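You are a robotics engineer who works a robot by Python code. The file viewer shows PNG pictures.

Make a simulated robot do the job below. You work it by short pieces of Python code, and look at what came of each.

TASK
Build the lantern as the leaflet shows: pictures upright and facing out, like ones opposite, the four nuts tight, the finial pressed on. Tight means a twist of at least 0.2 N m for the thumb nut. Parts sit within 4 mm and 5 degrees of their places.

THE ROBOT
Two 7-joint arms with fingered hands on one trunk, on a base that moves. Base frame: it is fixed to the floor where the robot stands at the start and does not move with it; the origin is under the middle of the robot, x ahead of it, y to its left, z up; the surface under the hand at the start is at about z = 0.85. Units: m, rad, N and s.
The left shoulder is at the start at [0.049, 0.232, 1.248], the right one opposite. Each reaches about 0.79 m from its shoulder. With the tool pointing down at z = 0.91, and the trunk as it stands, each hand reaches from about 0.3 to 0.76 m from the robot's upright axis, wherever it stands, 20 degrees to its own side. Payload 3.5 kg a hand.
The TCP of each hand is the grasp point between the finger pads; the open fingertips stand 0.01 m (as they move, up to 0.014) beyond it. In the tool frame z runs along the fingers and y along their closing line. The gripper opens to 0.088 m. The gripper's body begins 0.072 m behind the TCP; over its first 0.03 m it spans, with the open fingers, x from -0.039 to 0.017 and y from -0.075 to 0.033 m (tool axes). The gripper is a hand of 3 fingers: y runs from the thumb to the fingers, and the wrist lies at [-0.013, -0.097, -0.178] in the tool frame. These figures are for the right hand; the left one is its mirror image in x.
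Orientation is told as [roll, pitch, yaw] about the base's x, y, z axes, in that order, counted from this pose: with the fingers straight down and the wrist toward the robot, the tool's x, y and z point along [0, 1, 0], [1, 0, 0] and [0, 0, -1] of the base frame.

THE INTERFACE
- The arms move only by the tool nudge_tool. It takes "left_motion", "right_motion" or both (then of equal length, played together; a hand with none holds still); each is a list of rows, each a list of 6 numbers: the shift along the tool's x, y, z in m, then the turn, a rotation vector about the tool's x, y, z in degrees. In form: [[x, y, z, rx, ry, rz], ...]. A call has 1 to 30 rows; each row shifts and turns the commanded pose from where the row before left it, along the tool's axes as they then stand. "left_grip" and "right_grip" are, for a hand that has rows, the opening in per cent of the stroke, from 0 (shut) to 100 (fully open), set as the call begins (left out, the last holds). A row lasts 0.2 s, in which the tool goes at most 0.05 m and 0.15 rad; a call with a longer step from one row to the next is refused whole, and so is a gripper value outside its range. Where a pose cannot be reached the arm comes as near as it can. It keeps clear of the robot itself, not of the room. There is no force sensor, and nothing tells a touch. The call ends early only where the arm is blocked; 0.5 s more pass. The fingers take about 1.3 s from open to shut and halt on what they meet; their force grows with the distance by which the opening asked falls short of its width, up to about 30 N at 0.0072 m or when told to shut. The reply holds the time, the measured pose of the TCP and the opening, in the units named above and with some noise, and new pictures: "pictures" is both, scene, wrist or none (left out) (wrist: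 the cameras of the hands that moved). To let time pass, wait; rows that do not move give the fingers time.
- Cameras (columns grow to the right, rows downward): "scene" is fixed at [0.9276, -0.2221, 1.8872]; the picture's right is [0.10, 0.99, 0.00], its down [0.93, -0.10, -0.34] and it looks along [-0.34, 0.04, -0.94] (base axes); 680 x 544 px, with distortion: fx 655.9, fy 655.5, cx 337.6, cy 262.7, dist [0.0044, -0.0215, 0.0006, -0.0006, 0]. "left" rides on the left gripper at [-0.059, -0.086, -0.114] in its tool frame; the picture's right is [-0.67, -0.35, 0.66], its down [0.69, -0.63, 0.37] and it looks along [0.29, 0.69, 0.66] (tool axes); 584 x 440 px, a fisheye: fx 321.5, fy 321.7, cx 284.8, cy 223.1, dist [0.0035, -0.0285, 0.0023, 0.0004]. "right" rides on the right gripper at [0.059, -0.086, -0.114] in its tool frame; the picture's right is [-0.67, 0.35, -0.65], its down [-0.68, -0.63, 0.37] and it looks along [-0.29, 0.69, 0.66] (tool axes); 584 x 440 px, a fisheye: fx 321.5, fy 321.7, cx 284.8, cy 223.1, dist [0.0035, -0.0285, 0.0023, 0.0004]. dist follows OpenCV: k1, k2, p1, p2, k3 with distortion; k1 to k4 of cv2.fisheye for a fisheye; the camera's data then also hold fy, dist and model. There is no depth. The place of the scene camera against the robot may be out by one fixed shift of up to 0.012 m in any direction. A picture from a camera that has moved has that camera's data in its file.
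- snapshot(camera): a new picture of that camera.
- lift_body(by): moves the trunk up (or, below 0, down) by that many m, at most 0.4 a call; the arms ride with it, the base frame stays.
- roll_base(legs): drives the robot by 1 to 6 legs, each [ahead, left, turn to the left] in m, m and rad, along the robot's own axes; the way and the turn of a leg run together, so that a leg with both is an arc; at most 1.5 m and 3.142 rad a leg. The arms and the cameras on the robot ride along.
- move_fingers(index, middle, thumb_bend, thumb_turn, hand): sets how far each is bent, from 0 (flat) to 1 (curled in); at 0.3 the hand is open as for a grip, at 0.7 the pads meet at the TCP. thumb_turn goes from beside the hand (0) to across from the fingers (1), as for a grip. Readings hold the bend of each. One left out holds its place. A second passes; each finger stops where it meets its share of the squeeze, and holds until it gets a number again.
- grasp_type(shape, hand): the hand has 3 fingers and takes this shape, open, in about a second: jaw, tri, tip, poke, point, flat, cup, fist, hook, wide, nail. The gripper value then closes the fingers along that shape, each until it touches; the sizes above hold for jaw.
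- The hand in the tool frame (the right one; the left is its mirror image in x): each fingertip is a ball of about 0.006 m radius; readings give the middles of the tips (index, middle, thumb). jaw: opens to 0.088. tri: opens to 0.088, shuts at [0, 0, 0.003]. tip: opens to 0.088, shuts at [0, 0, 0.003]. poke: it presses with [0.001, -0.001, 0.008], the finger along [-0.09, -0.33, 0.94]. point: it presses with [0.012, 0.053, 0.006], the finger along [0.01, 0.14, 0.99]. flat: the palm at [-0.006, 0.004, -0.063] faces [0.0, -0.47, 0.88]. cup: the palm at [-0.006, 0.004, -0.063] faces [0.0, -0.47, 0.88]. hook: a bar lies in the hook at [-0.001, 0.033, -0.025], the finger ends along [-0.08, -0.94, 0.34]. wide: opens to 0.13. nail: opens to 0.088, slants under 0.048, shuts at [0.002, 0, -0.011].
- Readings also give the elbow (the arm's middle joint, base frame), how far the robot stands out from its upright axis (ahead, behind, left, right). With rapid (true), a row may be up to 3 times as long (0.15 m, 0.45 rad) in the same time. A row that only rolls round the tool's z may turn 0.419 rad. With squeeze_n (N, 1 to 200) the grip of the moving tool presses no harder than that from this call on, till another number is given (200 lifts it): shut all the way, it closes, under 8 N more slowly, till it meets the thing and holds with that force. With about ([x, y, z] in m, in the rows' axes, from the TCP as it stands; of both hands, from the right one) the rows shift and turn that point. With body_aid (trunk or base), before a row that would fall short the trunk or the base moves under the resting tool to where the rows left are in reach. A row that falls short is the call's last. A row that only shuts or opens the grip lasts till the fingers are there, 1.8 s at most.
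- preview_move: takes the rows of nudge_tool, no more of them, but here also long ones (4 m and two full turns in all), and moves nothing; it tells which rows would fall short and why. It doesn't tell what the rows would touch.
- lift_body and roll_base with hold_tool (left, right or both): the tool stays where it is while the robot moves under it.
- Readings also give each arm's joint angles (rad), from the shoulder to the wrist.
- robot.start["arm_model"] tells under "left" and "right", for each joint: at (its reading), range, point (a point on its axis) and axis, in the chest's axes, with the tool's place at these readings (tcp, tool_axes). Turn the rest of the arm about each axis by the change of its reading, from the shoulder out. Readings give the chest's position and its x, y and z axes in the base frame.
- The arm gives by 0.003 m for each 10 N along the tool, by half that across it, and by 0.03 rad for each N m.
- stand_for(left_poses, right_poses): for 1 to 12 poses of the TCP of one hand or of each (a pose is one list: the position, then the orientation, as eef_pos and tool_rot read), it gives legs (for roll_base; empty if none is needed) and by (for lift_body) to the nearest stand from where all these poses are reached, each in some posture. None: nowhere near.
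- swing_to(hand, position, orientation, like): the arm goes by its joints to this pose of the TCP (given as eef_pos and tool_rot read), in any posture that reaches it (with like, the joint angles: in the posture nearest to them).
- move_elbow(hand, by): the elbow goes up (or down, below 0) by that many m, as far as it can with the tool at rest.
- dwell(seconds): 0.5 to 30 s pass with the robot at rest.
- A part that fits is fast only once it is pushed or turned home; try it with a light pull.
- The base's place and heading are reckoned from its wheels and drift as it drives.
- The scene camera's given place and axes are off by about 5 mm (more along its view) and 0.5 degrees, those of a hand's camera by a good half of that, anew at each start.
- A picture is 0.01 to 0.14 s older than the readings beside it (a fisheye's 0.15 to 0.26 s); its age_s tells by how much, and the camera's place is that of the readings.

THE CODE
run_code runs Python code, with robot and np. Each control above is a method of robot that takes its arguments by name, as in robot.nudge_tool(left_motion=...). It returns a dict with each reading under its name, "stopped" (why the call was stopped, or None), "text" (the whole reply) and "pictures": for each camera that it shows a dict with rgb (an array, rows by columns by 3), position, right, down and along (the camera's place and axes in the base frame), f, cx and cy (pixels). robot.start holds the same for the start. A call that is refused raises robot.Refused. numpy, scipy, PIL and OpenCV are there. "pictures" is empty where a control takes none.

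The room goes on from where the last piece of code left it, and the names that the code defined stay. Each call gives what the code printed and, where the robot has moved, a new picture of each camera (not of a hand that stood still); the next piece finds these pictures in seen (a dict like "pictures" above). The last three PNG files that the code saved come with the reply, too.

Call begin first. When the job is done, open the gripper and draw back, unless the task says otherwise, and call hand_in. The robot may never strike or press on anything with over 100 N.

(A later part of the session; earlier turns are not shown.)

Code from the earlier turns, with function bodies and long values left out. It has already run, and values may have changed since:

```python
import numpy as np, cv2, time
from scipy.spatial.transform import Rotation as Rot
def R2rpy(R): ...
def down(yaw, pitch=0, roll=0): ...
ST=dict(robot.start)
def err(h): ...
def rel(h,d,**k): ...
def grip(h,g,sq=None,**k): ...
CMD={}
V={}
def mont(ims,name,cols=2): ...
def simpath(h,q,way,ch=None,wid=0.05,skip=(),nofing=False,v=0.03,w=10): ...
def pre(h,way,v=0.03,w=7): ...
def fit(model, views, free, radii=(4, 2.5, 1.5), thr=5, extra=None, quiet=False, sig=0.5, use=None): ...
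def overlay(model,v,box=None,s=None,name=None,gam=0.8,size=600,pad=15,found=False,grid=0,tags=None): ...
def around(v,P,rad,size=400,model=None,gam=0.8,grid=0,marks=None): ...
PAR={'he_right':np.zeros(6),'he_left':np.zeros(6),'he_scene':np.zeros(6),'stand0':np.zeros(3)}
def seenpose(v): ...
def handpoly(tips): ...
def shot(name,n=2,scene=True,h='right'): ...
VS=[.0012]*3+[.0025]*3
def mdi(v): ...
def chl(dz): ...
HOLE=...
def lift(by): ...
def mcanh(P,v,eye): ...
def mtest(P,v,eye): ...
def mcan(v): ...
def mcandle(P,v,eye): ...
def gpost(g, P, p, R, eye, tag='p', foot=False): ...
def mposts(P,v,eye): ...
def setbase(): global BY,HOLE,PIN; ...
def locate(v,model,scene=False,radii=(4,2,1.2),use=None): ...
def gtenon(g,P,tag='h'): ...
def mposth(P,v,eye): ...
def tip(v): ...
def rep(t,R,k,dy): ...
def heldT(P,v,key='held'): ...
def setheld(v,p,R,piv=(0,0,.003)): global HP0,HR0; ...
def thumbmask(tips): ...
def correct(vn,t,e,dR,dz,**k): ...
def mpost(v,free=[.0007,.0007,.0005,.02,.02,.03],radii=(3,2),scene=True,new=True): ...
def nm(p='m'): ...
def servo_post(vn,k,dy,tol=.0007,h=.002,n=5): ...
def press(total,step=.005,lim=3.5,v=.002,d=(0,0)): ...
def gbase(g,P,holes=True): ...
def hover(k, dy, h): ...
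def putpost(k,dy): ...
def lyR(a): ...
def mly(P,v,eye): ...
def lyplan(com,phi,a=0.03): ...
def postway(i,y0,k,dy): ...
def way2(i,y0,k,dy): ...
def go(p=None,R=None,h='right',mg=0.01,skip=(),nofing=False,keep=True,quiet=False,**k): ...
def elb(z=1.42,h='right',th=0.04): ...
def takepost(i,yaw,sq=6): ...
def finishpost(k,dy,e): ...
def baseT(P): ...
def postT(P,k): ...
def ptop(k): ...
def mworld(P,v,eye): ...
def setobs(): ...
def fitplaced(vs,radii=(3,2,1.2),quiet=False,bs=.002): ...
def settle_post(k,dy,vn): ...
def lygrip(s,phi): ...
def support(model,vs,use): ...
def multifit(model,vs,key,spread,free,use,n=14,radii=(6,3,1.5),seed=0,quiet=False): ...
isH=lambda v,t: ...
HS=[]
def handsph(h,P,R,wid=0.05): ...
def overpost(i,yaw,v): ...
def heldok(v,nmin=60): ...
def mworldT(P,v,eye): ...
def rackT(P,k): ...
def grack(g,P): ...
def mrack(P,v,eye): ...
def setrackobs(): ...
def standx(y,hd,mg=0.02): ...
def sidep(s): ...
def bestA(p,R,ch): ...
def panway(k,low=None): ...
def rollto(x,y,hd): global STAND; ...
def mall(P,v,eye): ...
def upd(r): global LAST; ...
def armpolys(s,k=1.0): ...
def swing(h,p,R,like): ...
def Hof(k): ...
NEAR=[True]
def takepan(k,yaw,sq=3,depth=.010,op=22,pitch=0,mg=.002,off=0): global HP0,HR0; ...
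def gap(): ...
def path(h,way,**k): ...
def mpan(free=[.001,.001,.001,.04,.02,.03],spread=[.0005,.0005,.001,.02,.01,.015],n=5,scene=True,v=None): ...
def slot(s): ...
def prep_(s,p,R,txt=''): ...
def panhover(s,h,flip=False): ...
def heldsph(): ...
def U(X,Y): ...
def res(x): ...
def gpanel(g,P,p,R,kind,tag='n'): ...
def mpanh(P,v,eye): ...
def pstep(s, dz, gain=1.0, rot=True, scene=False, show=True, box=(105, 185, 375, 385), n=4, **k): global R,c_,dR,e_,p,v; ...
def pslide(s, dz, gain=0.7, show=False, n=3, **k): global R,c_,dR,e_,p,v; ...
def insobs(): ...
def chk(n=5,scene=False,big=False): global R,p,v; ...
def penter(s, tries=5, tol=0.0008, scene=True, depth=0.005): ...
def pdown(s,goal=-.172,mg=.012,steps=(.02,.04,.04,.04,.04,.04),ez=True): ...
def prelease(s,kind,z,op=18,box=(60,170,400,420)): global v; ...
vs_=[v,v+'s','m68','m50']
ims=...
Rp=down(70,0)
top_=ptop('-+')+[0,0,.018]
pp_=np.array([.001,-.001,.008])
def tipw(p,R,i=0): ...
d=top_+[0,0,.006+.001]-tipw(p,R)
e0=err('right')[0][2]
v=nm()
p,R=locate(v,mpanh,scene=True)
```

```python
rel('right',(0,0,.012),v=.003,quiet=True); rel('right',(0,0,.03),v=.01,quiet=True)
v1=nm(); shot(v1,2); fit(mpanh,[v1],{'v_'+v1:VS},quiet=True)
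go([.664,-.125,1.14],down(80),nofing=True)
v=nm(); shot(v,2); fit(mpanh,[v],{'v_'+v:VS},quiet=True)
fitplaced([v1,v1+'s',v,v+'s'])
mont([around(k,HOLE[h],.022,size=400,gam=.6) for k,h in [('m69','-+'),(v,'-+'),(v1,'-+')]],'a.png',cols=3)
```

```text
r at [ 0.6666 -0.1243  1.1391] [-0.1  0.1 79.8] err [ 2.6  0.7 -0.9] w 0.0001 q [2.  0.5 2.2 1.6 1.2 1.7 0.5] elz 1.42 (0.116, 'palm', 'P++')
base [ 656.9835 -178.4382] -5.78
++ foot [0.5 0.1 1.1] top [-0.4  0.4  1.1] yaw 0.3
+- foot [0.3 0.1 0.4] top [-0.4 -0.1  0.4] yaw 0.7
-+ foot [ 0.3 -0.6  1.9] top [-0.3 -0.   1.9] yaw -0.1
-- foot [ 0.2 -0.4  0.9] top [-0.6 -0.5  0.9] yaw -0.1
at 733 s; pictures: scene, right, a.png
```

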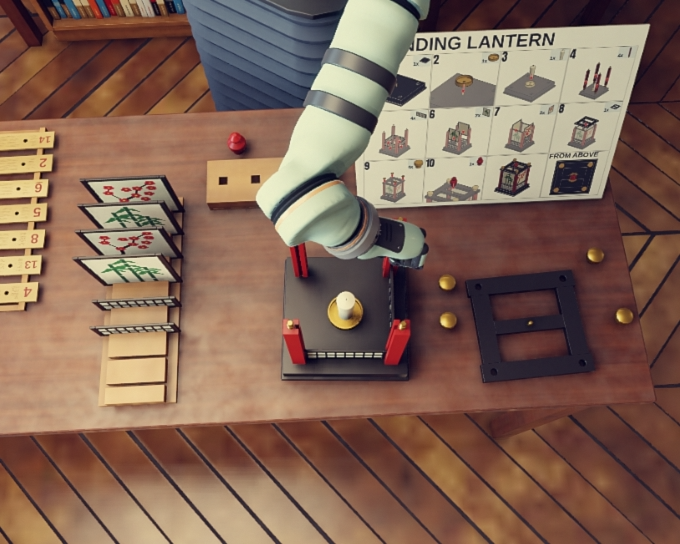

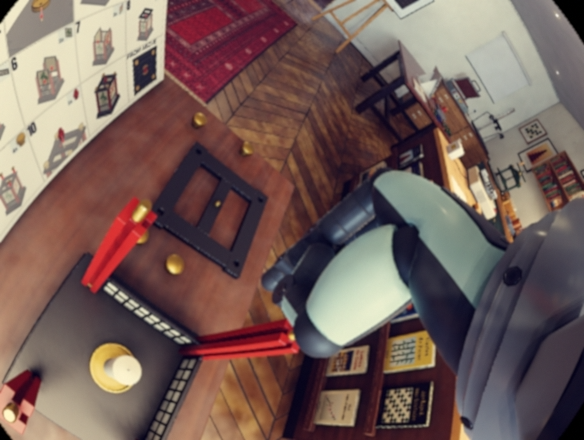

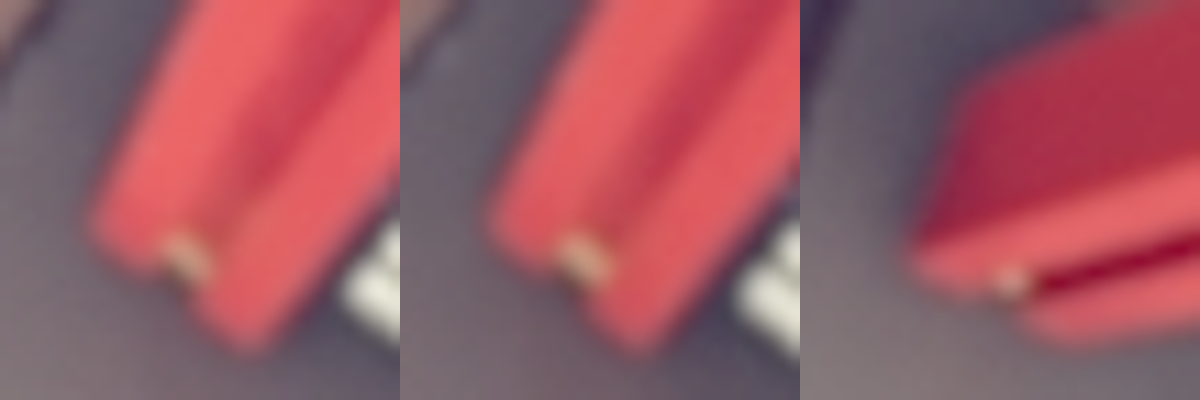

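```python
r=upd(robot.grasp_type(shape='tri',hand='right')); grip('right',22)
q_=np.array(ST['right_joint angles'])
for k,pts in (('L1',(-15,-10,10,15)),('L0',(-30,-25,-20,20,25,30))):
    pk,Rk=rackT(PAR,k)
    for pt in pts:
        Rt=down(-2.5,pt); tg=pk+[0,0,.05-.014]-Rt@np.array([0,0,.003])
        way=[(np.array([.64,-.37,1.16]),down(30)),(np.r_[tg[:2],1.10],Rt),(tg,Rt)]
        o=simpath('right',q_,way,wid=.018,skip=('k'+k,),ch=chl(-.06)); print(k,pt,Rt[:,2].round(2),o)
```

```text
r at [ 0.6668 -0.1243  1.1389] [-0.2  0.1 79.7] err [ 2.8  0.7 -1.1] [-0.1 -0.1 -0.3] w 0.0203 t 736.4
L1 -15 [ 0.26 -0.01 -0.97] {'mm': 0.04, 'm6': 1.74, 'n6': 1.47, 'cl': (-0.029, 'flange', 'kN0'), 'ez': 1.15, 'qend': array([1.12, 0.84, 2.52, 1.81, 2.35, 1.65, 0.78])}
L1 -10 [ 0.17 -0.01 -0.98] {'mm': 0.05, 'm6': 1.74, 'n6': 1.4, 'cl': (-0.027, 'wrist', 'kN0'), 'ez': 1.17, 'qend': array([1.19, 0.91, 2.51, 1.79, 2.24, 1.55, 0.81])}
L1 10 [-0.17  0.01 -0.98] {'mm': 0.14, 'm6': 1.74, 'n6': 1.3, 'cl': (0.01, 'wrist', 'kN0'), 'ez': 1.2, 'qend': array([1.27, 0.99, 2.43, 1.59, 1.79, 1.3 , 1.2 ])}
L1 15 [-0.26  0.01 -0.97] {'mm': 0.17, 'm6': 1.74, 'n6': 1.32, 'cl': (0.018, 'thumb', 'kL0'), 'ez': 1.2, 'qend': array([1.24, 0.98, 2.4 , 1.52, 1.67, 1.32, 1.31])}
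L0 -30 [ 0.5  -0.02 -0.87] {'mm': 0.03, 'm6': 1.84, 'n6': 1.48, 'cl': (-0.044, 'wrist', 'kN2'), 'ez': 1.29, 'qend': array([ 2.16,  2.  ,  2.53,  1.88,  2.04,  1.48, -0.46])}
L0 -25 [ 0.42 -0.02 -0.91] {'mm': 0.03, 'm6': 1.77, 'n6': 1.37, 'cl': (-0.042, 'wrist', 'kN2'), 'ez': 1.3, 'qend': array([ 2.13,  1.92,  2.52,  1.89,  2.1 ,  1.37, -0.35])}
L0 -20 [ 0.34 -0.01 -0.94] {'mm': 0.03, 'm6': 1.74, 'n6': 1.27, 'cl': (-0.033, 'wrist', 'kN2'), 'ez': 1.31, 'qend': array([ 2.08,  1.84,  2.54,  1.9 ,  2.15,  1.27, -0.23])}
L0 20 [-0.34  0.01 -0.94] {'mm': 0.17, 'm6': 1.74, 'n6': 1.35, 'cl': (-0.0, 'fing', 'kL1'), 'ez': 1.21, 'qend': array([1.28, 0.97, 2.4 , 1.63, 1.59, 1.35, 1.25])}
L0 25 [-0.42  0.02 -0.91] {'mm': 0.19, 'm6': 1.74, 'n6': 1.38, 'cl': (-0.001, 'fing', 'kL1'), 'ez': 1.2, 'qend': array([1.25, 0.97, 2.38, 1.56, 1.47, 1.38, 1.35])}
L0 30 [-0.5   0.02 -0.87] {'mm': 0.2, 'm6': 1.77, 'n6': 1.42, 'cl': (-0.002, 'fing', 'kL1'), 'ez': 1.19, 'qend': array([1.22, 0.97, 2.37, 1.48, 1.36, 1.42, 1.44])}
at 736 s; pictures: scene, right
```

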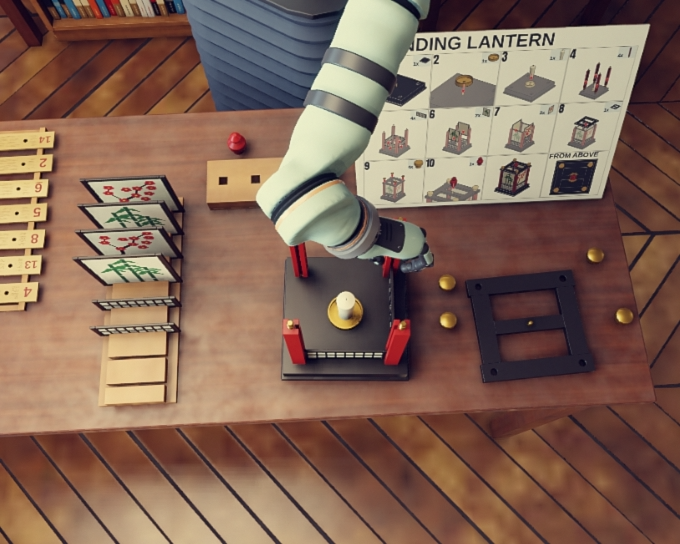

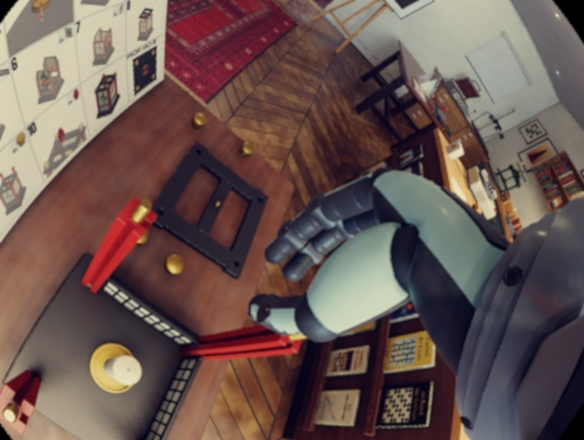

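```python
go([.64,-.37,1.16],down(30,5)); go([.651,-.506,1.08],down(-2.5,12)); lift(-.06)
takepan('L1',-2.5,sq=3,depth=.015,op=20,pitch=12)
rel('right',(0,0,.01),v=.003,quiet=True); chk()
a=overlay(mpanh,v,box=(105,165,385,385),s=4,name='a.png')
```

```text
r at [ 0.6405 -0.3691  1.16  ] [ 0.3  4.9 29.9] err [0.5 0.9 0. ] w 0.0199 q [2.  0.8 1.9 1.9 1.3 1.7 0.7] elz 1.43 (9, '', '')
r at [ 0.6522 -0.5062  1.0783] [ 0.1 12.2 -2.4] err [ 1.2 -0.2 -1.7] w 0.0199 q [1.5 1.  2.  1.7 1.4 1.5 1.3] elz 1.33 (0.166, 'palm', 'kN0')
lift None {} [-0.0033, -0.2029, 1.2189]
r at [ 0.6538 -0.5075  0.9275] [-0.  12.2 -2.4] err [ 2.5 -1.1 -1.2] w 0.0171 q [2.6 1.7 2.1 1.6 1.2 0.3 1.4] elz 1.36 (0.04, 'palm', 'kN0')
m76 seen-cmd [ 1.4 -1.5 -2.7] [-0.14 -0.27  0.12] fit 318 0.35
r at [ 0.6489 -0.5027  0.8947] [-0.  12.2 -2.4] err [-1.2  2.5 -1.2] w 0.0171 q [2.7 1.8 2.2 1.5 1.3 0.2 1.3] elz 1.34 (0.014, 'wrist', 'kN0')
m77 seen-cmd [-0.3  0.3 -3.1] [-0.06  0.13  0.11] fit 266 0.2
off [-1.4  1.4 -0.9]
m77 seen-cmd [-0.4 -0.2 -3.4] [-0.03  0.12  0.12] fit 284 0.18
off [-0.4 -0.2 -0.4]
r at [ 0.6505 -0.5064  0.8954] [-0.  12.1 -2.4] err [-0.8  0.  -1.3] [0.  0.1 0.1] w 0.0038 t 752.8
0.0035 [[0.008, 0.006, 0.0031], [-0.0064, 0.005, 0.0027], [-0.0003, -0.0094, 0.0017]]
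m78 755.4 0.51 [ -0.1  -1.8  -1.   42.8  13.1 -13.8] tips y [0.0053, 0.005, -0.0094]
at 755 s; pictures: scene, right, left, a.png
```

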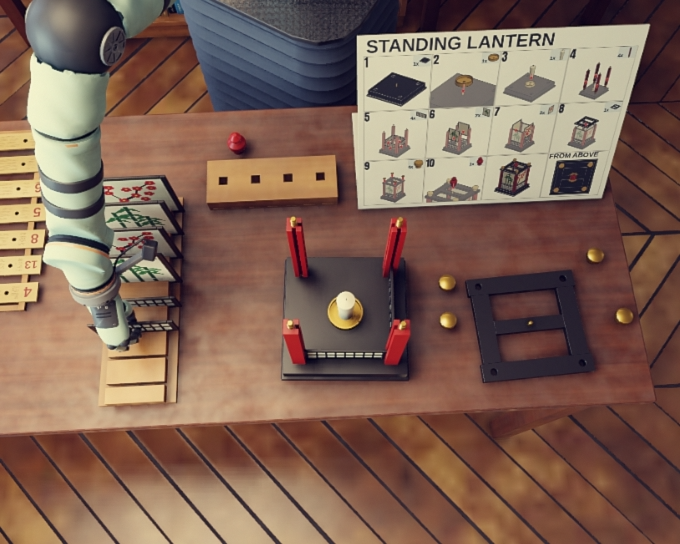

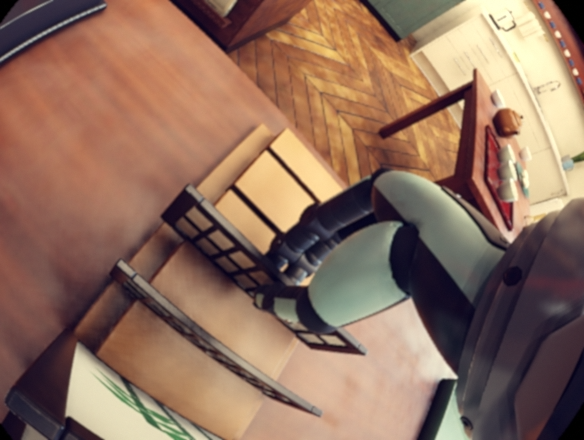

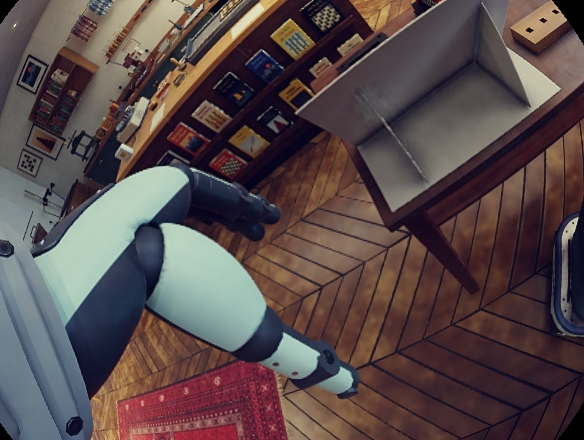

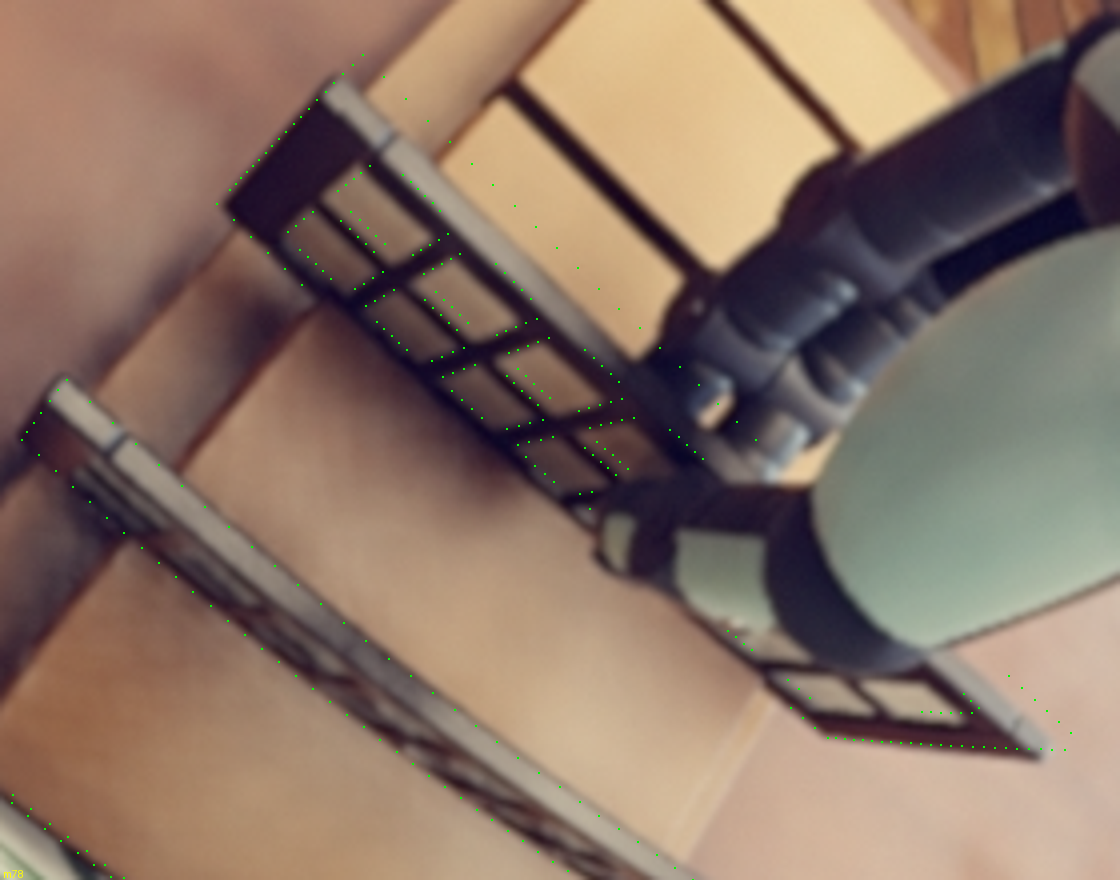

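```python
PAR['held']=np.array([0,-.0015,.003,0,0,0.])
s_=multifit(mpanh,[v],'held',[.0005,.001,.002,.03,.02,.02],[.001,.001,.002,.04,.02,.03],isH,n=14,radii=(4,2.5,1.5))
p,R=heldT(PAR,v); print(p,np.degrees(Rot.from_matrix(R).as_rotvec()),PAR['kL1'])
a=overlay(mpanh,v,box=(105,165,385,385),s=4,name='a.png')
```

```text
0.798 [  0.3  -2.2   1.9 -18.7 -10.9   2. ]
0.797 [  0.3  -2.2   1.8 -18.6 -10.4   1.8]
0.792 [  0.3  -2.    2.1 -16.7  -9.9   2.2]
[ 0.6502 -0.5057  0.8682] [-0.4811 -1.2086 -2.5225] [ 0.6507 -0.5064  0.8558 -0.045  -0.0005]
at 755 s; pictures: a.png
```

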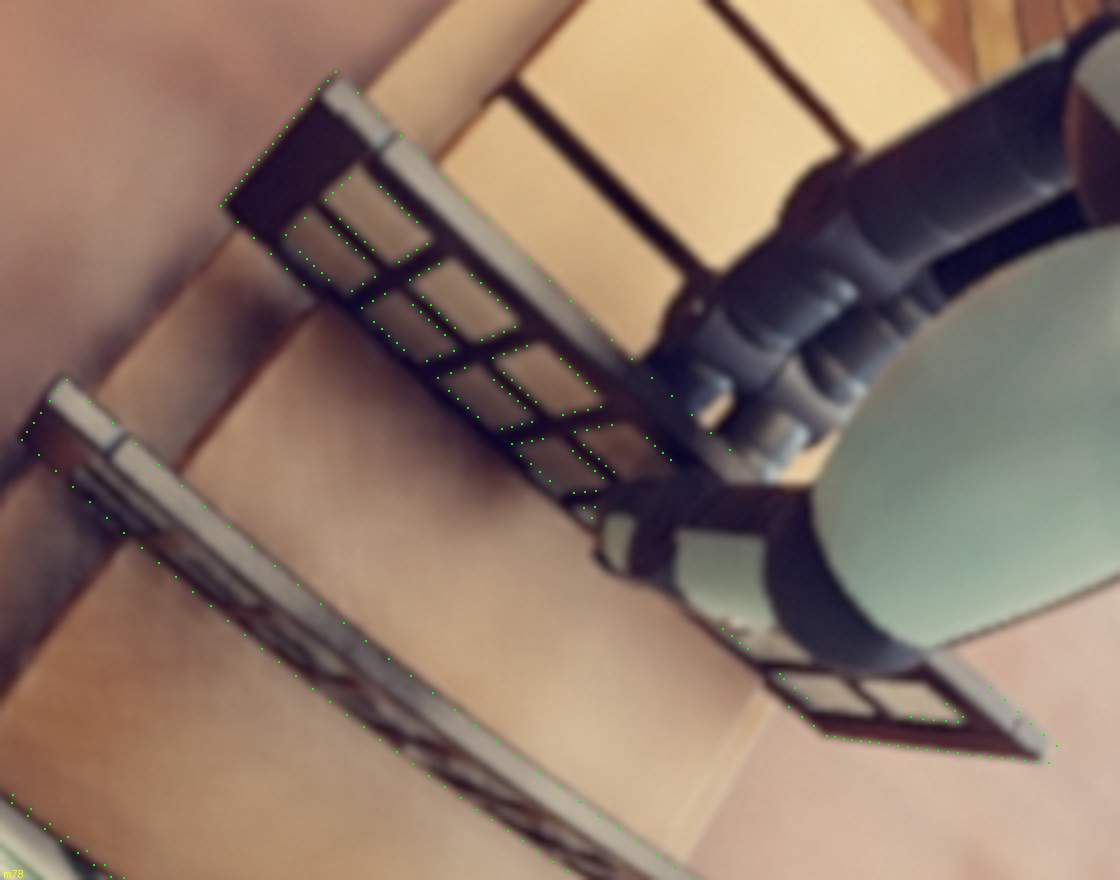

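```python
rel('right',(0,0,.03),v=.004,quiet=True); print(ST['right_joint angles'],err('right'))
chk(big=True)
lift(.06); chk(big=True); print(ST['right_joint angles'])
a=overlay(mpanh,v,box=(105,165,385,385),s=4,name='a.png')
```

```text
[2.611, 1.627, 2.107, 1.573, 1.187, 0.356, 1.415] (array([ 0.6041,  1.1073, -1.0623]), array([0.0039, 0.0893, 0.0595]))
m79 757.8 0.43 [  0.4  -2.4   2.7  91.  -37.7  82.5] tips y [0.007, 0.0049, -0.009]
lift None {} [-0.0108, -0.2143, 1.2777]
m80 759.6 0.9 [ -0.3  -1.9   2.7 180.5  32.8  -8.9] tips y [0.0047, 0.0054, -0.0091]
[2.169, 1.515, 2.363, 1.581, 1.347, 0.504, 1.321]
at 760 s; pictures: scene, right, left, a.png
```

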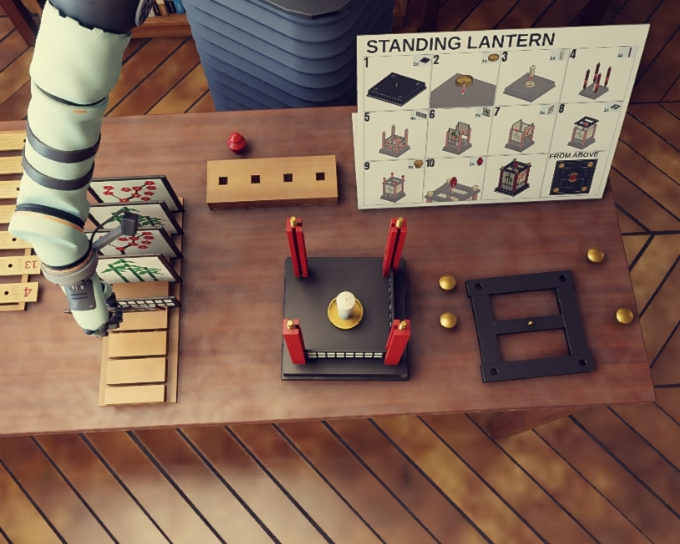

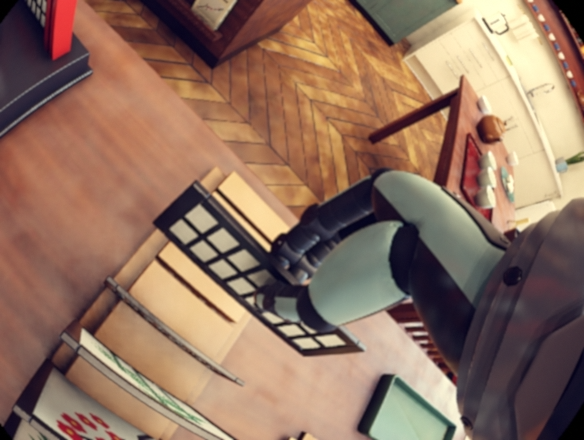

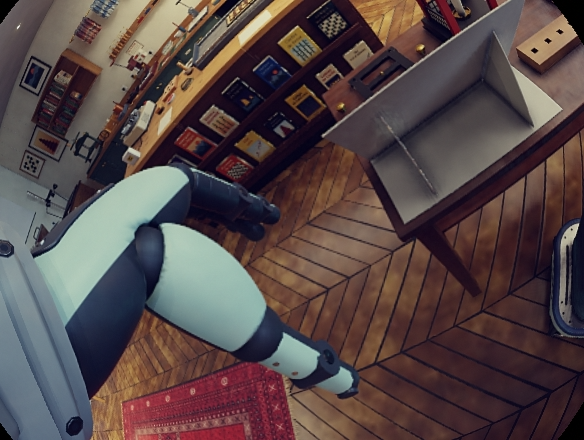

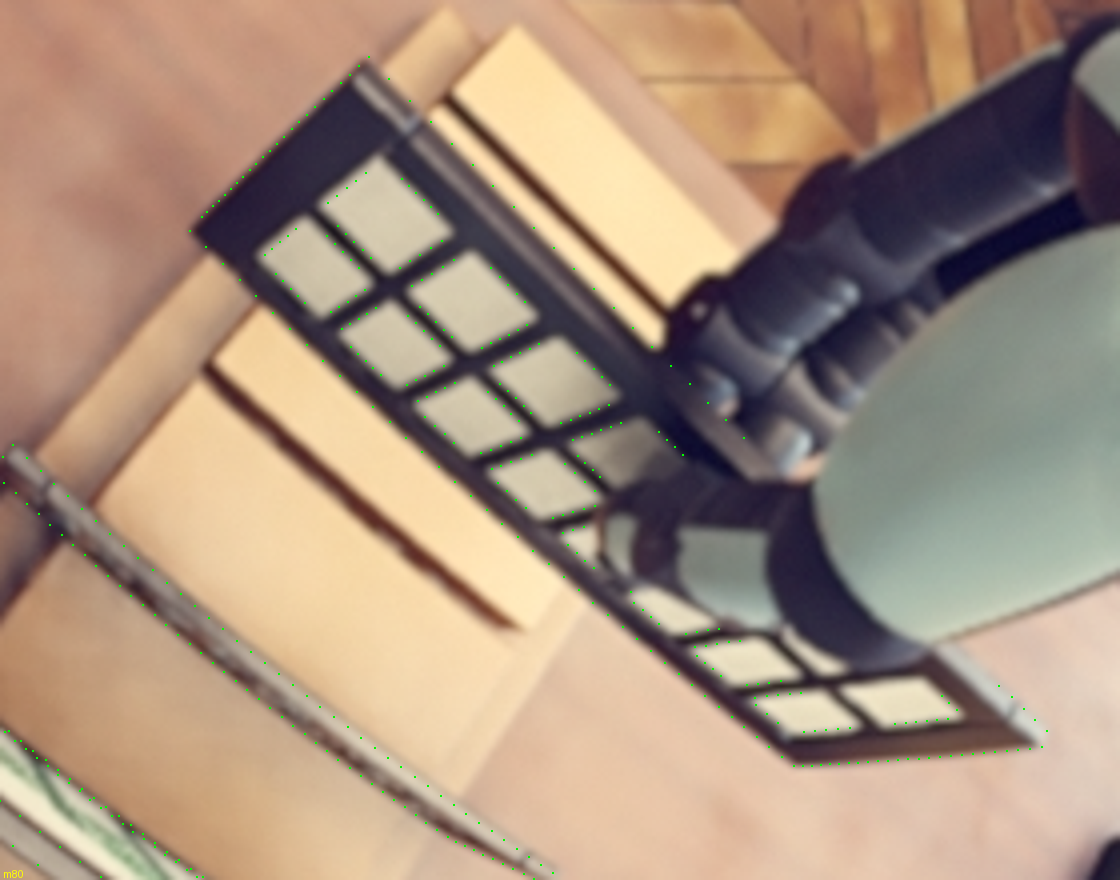

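```python
NEAR[0]=False; heldsph()
hp_,hR_=panhover('-x',.035,flip=True); print(hp_,np.degrees(R2rpy(hR_)))
way=[(np.r_[CMD['right'][0][:2],1.165],down(-2.5,6)),(np.array([.6,-.35,1.165]),hR_),(np.r_[hp_[:2],1.165],hR_)]
q_=np.array(ST['right_joint angles']); o=simpath('right',q_,way,wid=.01); print(o)
hs_=list(HS); HS[:]=[]; print(simpath('right',o['qend'],[(np.r_[hp_[:2],.945],hR_)],wid=.01)); HS[:]=hs_
```

```text
[ 0.5889 -0.1714  1.1485] [-1.9634  1.7949 -6.0206]
{'mm': 0.12, 'm6': 0.9, 'n6': 0.42, 'cl': (0.034, 'held', 'P-+'), 'ez': 1.44, 'qend': array([2.44, 0.22, 2.45, 2.18, 1.43, 0.42, 2.25])}
{'mm': 0.03, 'm6': 0.69, 'n6': 0.37, 'cl': (0.02, 'fing', 'candle'), 'ez': 1.29, 'qend': array([ 1.73, -0.01,  2.53,  2.03,  2.37,  0.69,  1.75])}
at 760 s; pictures: none, as the robot has not moved
```

```python
for w_ in way: go(*w_,v=.025)
chk(scene=True); hp_,hR_=panhover('-x',.025,flip=True); go(hp_,hR_,v=.006,mg=.003)
chk(scene=True); e_,dR,c_=prep_('-x',p,R)
a=overlay(mpanh,v,box=(85,165,385,405),s=3.5,name='a.png')
```

```text
r at [ 0.6508 -0.5069  1.1645] [ 0.2  6.2 -2.6] err [-0.5 -0.5 -0.5] w 0.0026 q [2.4 1.1 1.8 1.7 1.2 0.9 1.4] elz 1.5 (0.149, 'held', 'kN0')
r at [ 0.6011 -0.3493  1.1639] [-1.8  1.9 -6.5] err [ 1.1  0.7 -1.1] w 0.0026 q [2.4 0.6 2.1 2.2 1.7 0.7 1.3] elz 1.52 (0.059, 'held', 'P--')
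r at [ 0.5909 -0.1738  1.1641] [-1.9  1.9 -6.5] err [ 2.  -2.4 -0.9] w 0.0 q [2.4 0.2 2.4 2.2 1.5 0.4 2.2] elz 1.5 (0.036, 'held', 'P--')
m81 768.9 0.42 [  0.5  -1.8   1.8 213.  -17.   10.7] tips y [0.0052, 0.0044, -0.009]
r at [ 0.5899 -0.173   1.1377] [ 0.9  0.1 -5.4] err [ 1.3 -0.6  0. ] w 0.0 q [2.3 0.2 2.4 2.2 1.8 0.5 1.8] elz 1.49 (0.007, 'held', 'P--')
m82 770.8 0.41 [  0.9  -2.   -0.4 194.1 -37.7   1.3] tips y [0.0052, 0.0044, -0.009]
corners (out,along,up) [-0.3  1.1 27.1] [-1.1  1.1 29.5] turn [1.1 1.1 0.4]
at 771 s; pictures: scene, right, a.png
```

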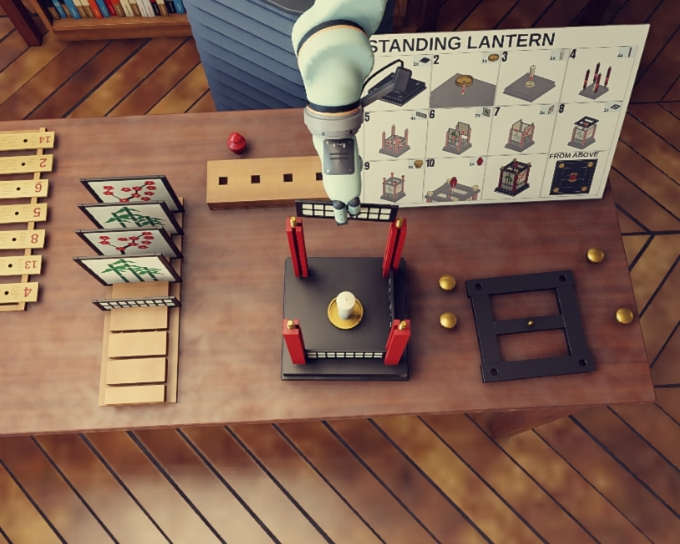

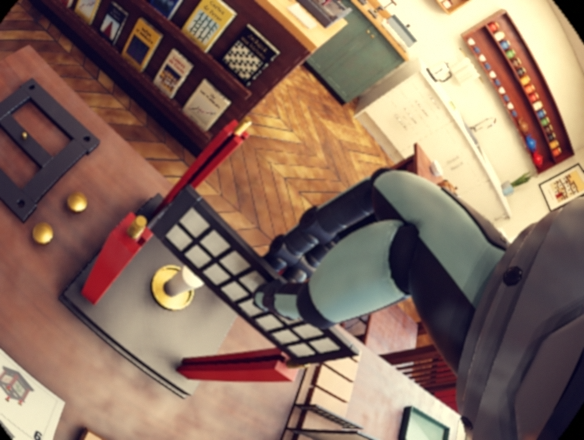

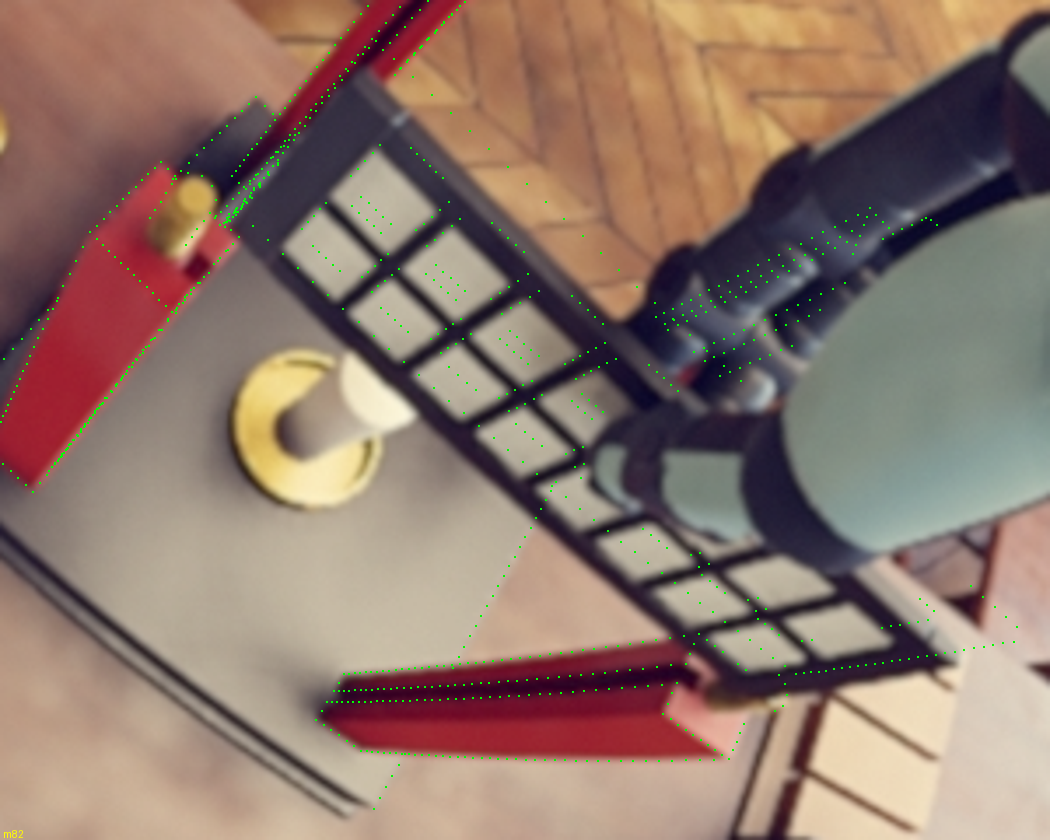

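```python
def widefit(vs,zs=(0,.003,.006,.009),n=5,h0=None):
    h0=PAR['held'].copy() if h0 is None else np.array(h0); out=[]
    for z in zs:
        PAR['held']=h0+[0,0,z,0,0,0]
        s=multifit(mpanh,vs,'held',[.0005,.001,.001,.04,.02,.04],[.001,.001,.002,.04,.02,.03],isH,n=n,radii=(4,2.5,1.5),quiet=True,seed=int(z*1e4)); out.append((s,PAR['held'].copy()))
    out.sort(key=lambda o:-o[0]); PAR['held']=out[0][1]
    for s,x in out: print(round(s,2),(x*1000).round(1))
    return out[0][0]
widefit([v],h0=[0,-.0019,.0027,.2,0,0])
p,R=heldT(PAR,v); e_,dR,c_=prep_('-x',p,R)
a=overlay(mpanh,v,box=(85,165,385,405),s=3.5,name='a.png')
h_=PAR['held'].copy(); V['m81']['polys']=thumbmask(V['m81']['tips']); widefit(['m81'],h0=[0,-.0019,.0027,.2,0,0],n=3); PAR['held']=h_
```

```text
0.86 [  0.   -1.9   9.6 240.3 -25.6  55. ]
0.59 [  0.6  -2.1   9.5 230.3  32.8   7.5]
0.5 [  0.1  -1.8   6.5 306.5  17.2  47.3]
0.36 [  1.   -2.4   0.4 243.4 -32.8   9.5]
corners (out,along,up) [-2.1  1.6 17.4] [ 3.9  1.4 19.1] turn [ 0.7 -1.6 -2.7] 
0.85 [  0.1  -1.9   9.6 237.3 -23.   51.8]
0.85 [  0.1  -2.    9.5 236.8 -21.2  51. ]
0.59 [  0.2  -1.3   5.5 320.9   2.2  24.7]
0.34 [  0.6  -1.8   2.6 232.9 -24.1   1.8]
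at 771 s; pictures: a.png
```

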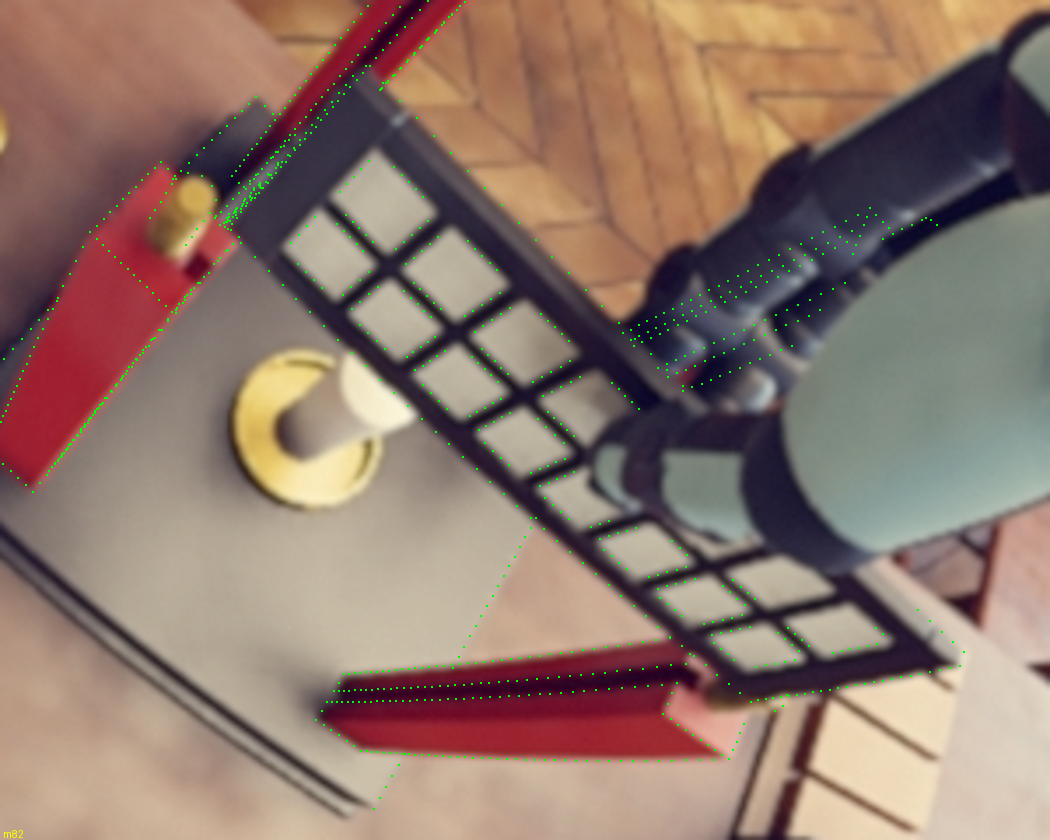

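```python
HS[:]=[]
p,R=heldT(PAR,v); e_,dR,c_=prep_('-x',p,R)
pstep('-x',0,scene=True,v=.004,w=1.5,show=False)
pstep('-x',-(e_[2]-.004),gain=.8,scene=True,v=.004,show=False)
print(penter('-x'))
```

```text
corners (out,along,up) [-2.1  1.6 17.4] [ 3.9  1.4 19.1] turn [ 0.7 -1.6 -2.7] 
772.1 err [ 1.7 -0.1 -0.3] gap 0.0138
m83 0.88 [  0.2  -2.3   9.  239.7 -24.9  53.6]
corners (out,along,up) [ 0.  -1.2 18.5] [-0.  -1.2 18.4] turn [-0.  -0.1  0. ] 
773.7 err [ 2.4  0.6 -0.9] gap 0.013
m84 0.85 [  0.3  -2.5   8.9 340.1  10.4   8.6]
corners (out,along,up) [ 5.8 -1.9  5.6] [ 0.6 -2.1  0.6] turn [-2.1 -5.9  2.4] 
STOP None | err [ 4.2  0.7 -2.2] [2.7 5.5 2.3] at [0.5904, -0.1715, 1.1224] [ 1.6 -1.9 -2.7]
{'right hand out of reach, approached as far as the arm can': "row 1 (row 1: the arm would meet the robot's body; short by 0.001 m and 0.052 rad)", "right joints allow a turn about the tool's z of": [0.175, -5.236]} [2.279, 0.166, 2.442, 2.274, 2.044, 0.634, 1.62]
Traceback (most recent call last):
  File "code134", line 6, in penter
    pstep(s,-(c_[:,2].min()-.0015),gain=.8,scene=scene,show=False)
    ~~~~~^^^^^^^^^^^^^^^^^^^^^^^^^^^^^^^^^^^^^^^^^^^^^^^^^^^^^^^^^
  File "code117", line 6, in pstep
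    correct(v,p,(p-m_)*gain,dR if rot else np.eye(3),dz,quiet=True,**k)
    ~~~~~~~^^^^^^^^^^^^^^^^^^^^^^^^^^^^^^^^^^^^^^^^^^^^^^^^^^^^^^^^^^^^
  File "code57", line 3, in correct
    tp,_=seenpose(vn); p0,Ra=CMD['right']; return mv('right',p0+(dR-np.eye(3))@(tp-t)+[-e[0],-e[1],dz],dR@Ra,**k)
                                                  ~~^^^^^^^^^^^^^^^^^^^^^^^^^^^^^^^^^^^^^^^^^^^^^^^^^^^^^^^^^^^^^
  File "code105", line 4, in path
    r=_path(h,way,**k)
RuntimeError: stopped
at 774 s; pictures: scene, right
```

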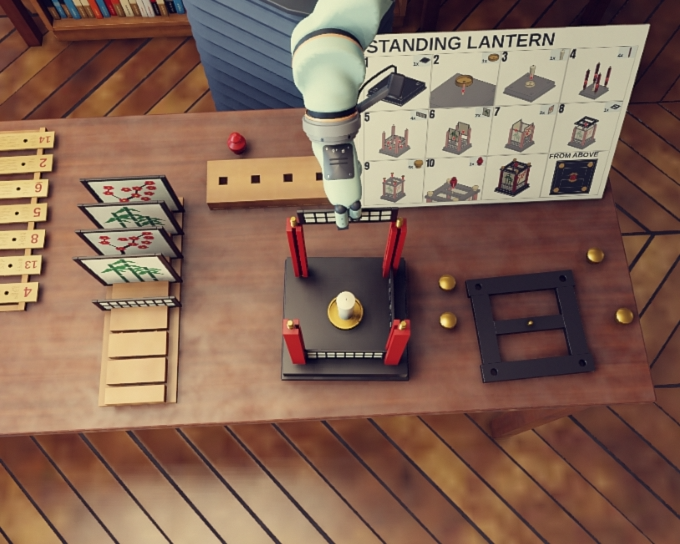

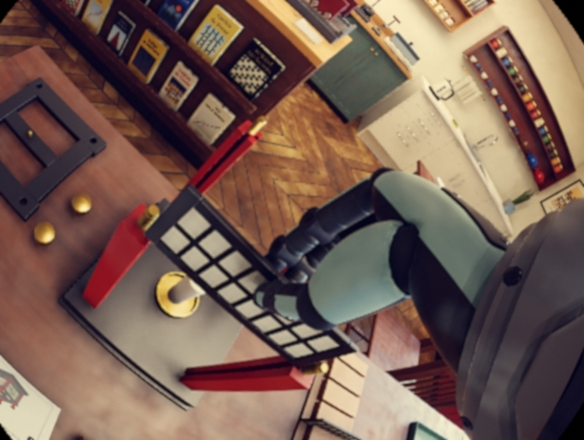

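```python
print(err('right'),ST['right_elbow'],ST['chest position'],ST['right_fingertips'])
v=nm(); shot(v,2,scene=True); V[v]['polys']=handpoly(V[v]['tips']); fit(mpanh,[v],{'v_'+v:VS},quiet=True,use=lambda v,t:t[:1]!='h'); V[v]['polys']=thumbmask(V[v]['tips'])
widefit([v,v+'s'],zs=(-.002,0,.002),n=4)
p,R=heldT(PAR,v); e_,dR,c_=prep_('-x',p,R)
a=overlay(mpanh,v,box=(85,165,385,405),s=3.5,name='a.png')
a=around(v+'s',p+[0,0,.02],.09,size=900,model=mpanh); a.save('b.png')
```

```text
(array([0., 0., 0.]), array([0., 0., 0.])) [0.2905, -0.0599, 1.4672] [-0.0106, -0.2107, 1.2774] [[0.0071, 0.0056, 0.004], [-0.0075, 0.0041, 0.0043], [0.0001, -0.0097, 0.0016]]
Traceback (most recent call last):
  File "code149", line 4, in <module>
    widefit([v,v+'s'],zs=(-.002,0,.002),n=4)
    ~~~~~~~^^^^^^^^^^^^^^^^^^^^^^^^^^^^^^^^^
  File "code147", line 6, in widefit
    s=multifit(mpanh,vs,'held',[.0005,.001,.001,.04,.02,.04],[.001,.001,.002,.04,.02,.03],isH,n=n,radii=(4,2.5,1.5),quiet=True,seed=int(z*1e4)); out.append((s,PAR['held'].copy()))
  File "code84", line 12, in multifit
    x0=PAR[key].copy(); rng=np.random.default_rng(seed); out=[]
                            ~~~~~~~~~~~~~~~~~~~~~^^^^^^
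ValueError: expected non-negative integer
at 775 s; pictures: scene
```

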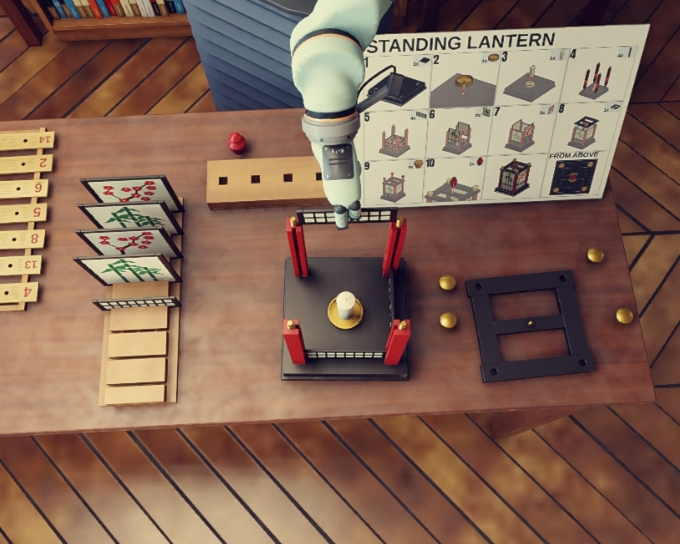

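```python
def widefit(vs,zs=(0,.003,.006,.009),n=5,h0=None):
    h0=PAR['held'].copy() if h0 is None else np.array(h0); out=[]
    for i,z in enumerate(zs):
        PAR['held']=h0+[0,0,z,0,0,0]
        s=multifit(mpanh,vs,'held',[.0005,.001,.001,.04,.02,.04],[.001,.001,.002,.04,.02,.03],isH,n=n,radii=(4,2.5,1.5),quiet=True,seed=i); out.append((s,PAR['held'].copy()))
    out.sort(key=lambda o:-o[0]); PAR['held']=out[0][1]
    for s,x in out[:3]: print(round(s,2),(x*1000).round(1))
    return out[0][0]
widefit([v,v+'s'],zs=(0,.002,.004),n=4)
p,R=heldT(PAR,v); e_,dR,c_=prep_('-x',p,R)
a=overlay(mpanh,v,box=(85,165,385,405),s=3.5,name='a.png')
a=around(v+'s',p+[0,0,.02],.09,size=900,model=mpanh); a.save('b.png')
```

```text
0.84 [  0.2  -3.    9.  321.1  13.9  22.9]
0.84 [  0.2  -3.    8.9 323.5  15.1  23.2]
0.84 [  0.2  -3.    8.9 323.3  14.7  23.2]
corners (out,along,up) [ 4.3 -1.6  5.4] [ 0.9 -1.7  0.4] turn [-2.2 -4.3  1.6]
at 775 s; pictures: a.png, b.png
```

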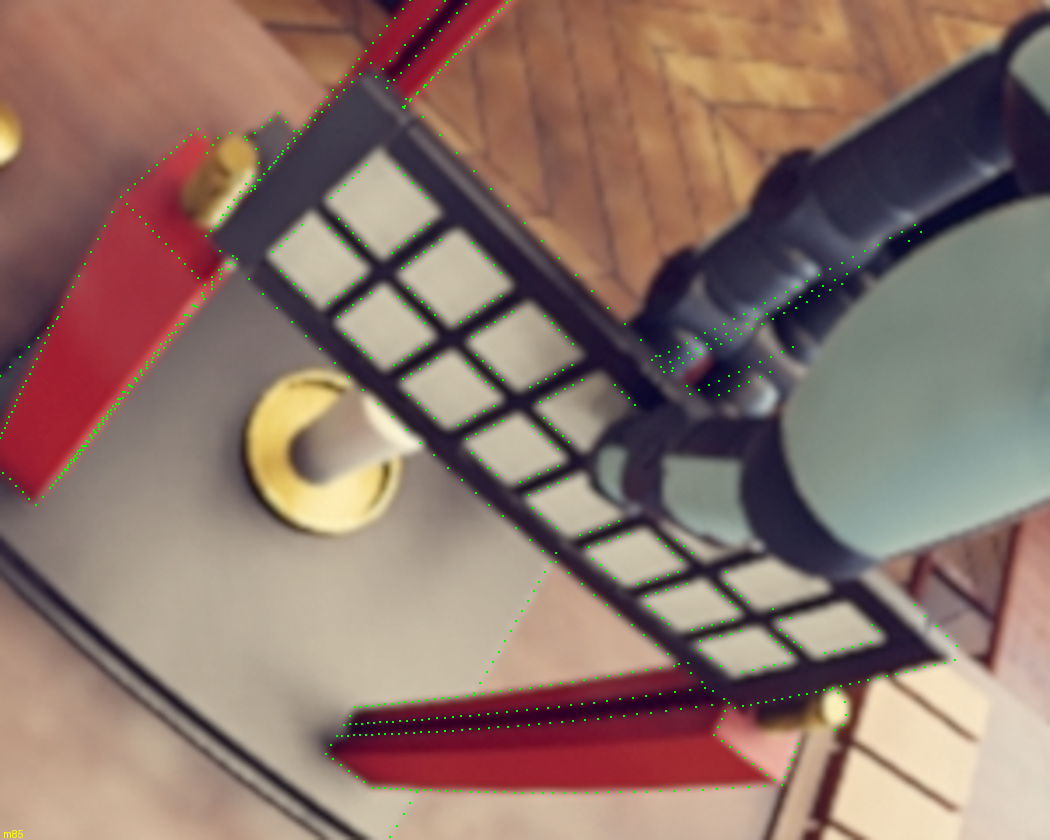

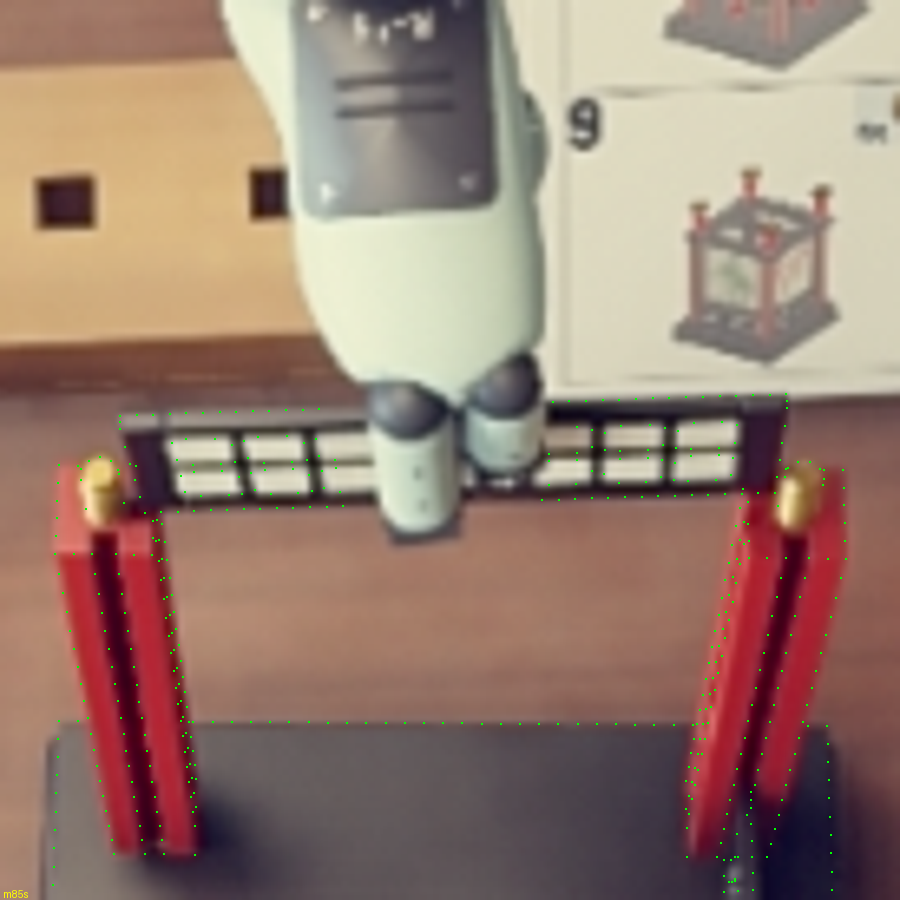

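```python
rel('right',(0,0,.004),v=.002,quiet=True)
chk(scene=True); e_,dR,c_=prep_('-x',p,R)
m_,Rs=slot('-x'); tp,_=seenpose(v); pc,Rc_=CMD['right']; e=p-m_
pn=pc+(dR-np.eye(3))@(tp-p)+[-e[0],-e[1],0]; Rn=dR@Rc_; print(np.degrees(R2rpy(Rn)))
pre('right',[(pn,Rn)],w=1.5); pre('right',[(pn,Rn),(pn-[0,0,.17],Rn)],w=3)
print(simpath('right',np.array(ST['right_joint angles']),[(pn,Rn),(pn-[0,0,.17],Rn)],wid=.01))
print(robot.start['arm_model']['right'])
```

```text
m86 776.1 0.82 [  0.2  -3.2   8.7 322.4  17.5  22.2] tips y [0.0056, 0.0041, -0.0097]
corners (out,along,up) [ 4.7 -1.9  9.6] [ 1.4 -2.   4.1] turn [-2.4 -4.4  1.6] 
[-0.9954 -6.1755 -4.0644]
every row is in reach
every row is in reach
{'mm': 0.06, 'm6': 0.77, 'n6': 0.6, 'cl': (0.02, 'palm', 'P--'), 'ez': 1.27, 'qend': array([ 1.7 , -0.11,  2.51,  2.12,  2.63,  0.77,  1.57])}
{'at': [2.67158, 0.17506, 2.0286, 2.25706, 0.99711, 1.46555, 0.92921], 'range': [[-1.15192, 2.96706], [-0.40143, 2.56563], [-2.56563, 2.56563], [0.03491, 2.51327], [-2.86234, 2.86234], [-2.86234, 2.86234], [-3.00197, 3.00197]], 'point': [[0.0372, -0.1723, 0.0012], [0.0461, -0.2285, 0.0372], [0.0865, -0.1941, 0.1103], [0.1937, -0.1392, 0.2857], [0.2173, -0.2312, 0.2719], [0.229, -0.4104, 0.1975], [0.2651, -0.4105, 0.156]], 'axis': [[-0.0007, -0.9552, 0.2961], [0.8925, -0.1341, -0.4306], [0.4476, 0.3809, 0.8091], [0.776, 0.2841, -0.5631], [0.0601, -0.9221, -0.3824], [0.8514, -0.5189, 0.0769], [0.6553, -0.0008, -0.7554]], 'slides': [False, False, False, False, False, False, False], 'tcp': [0.3379, -0.3979, 0.0268], 'tool_axes': [[0.0007, 1.0, -0.0003], [0.9976, -0.0007, 0.0687], [0.0687, -0.0004, -0.9976]]}
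at 776 s; pictures: scene, right
```

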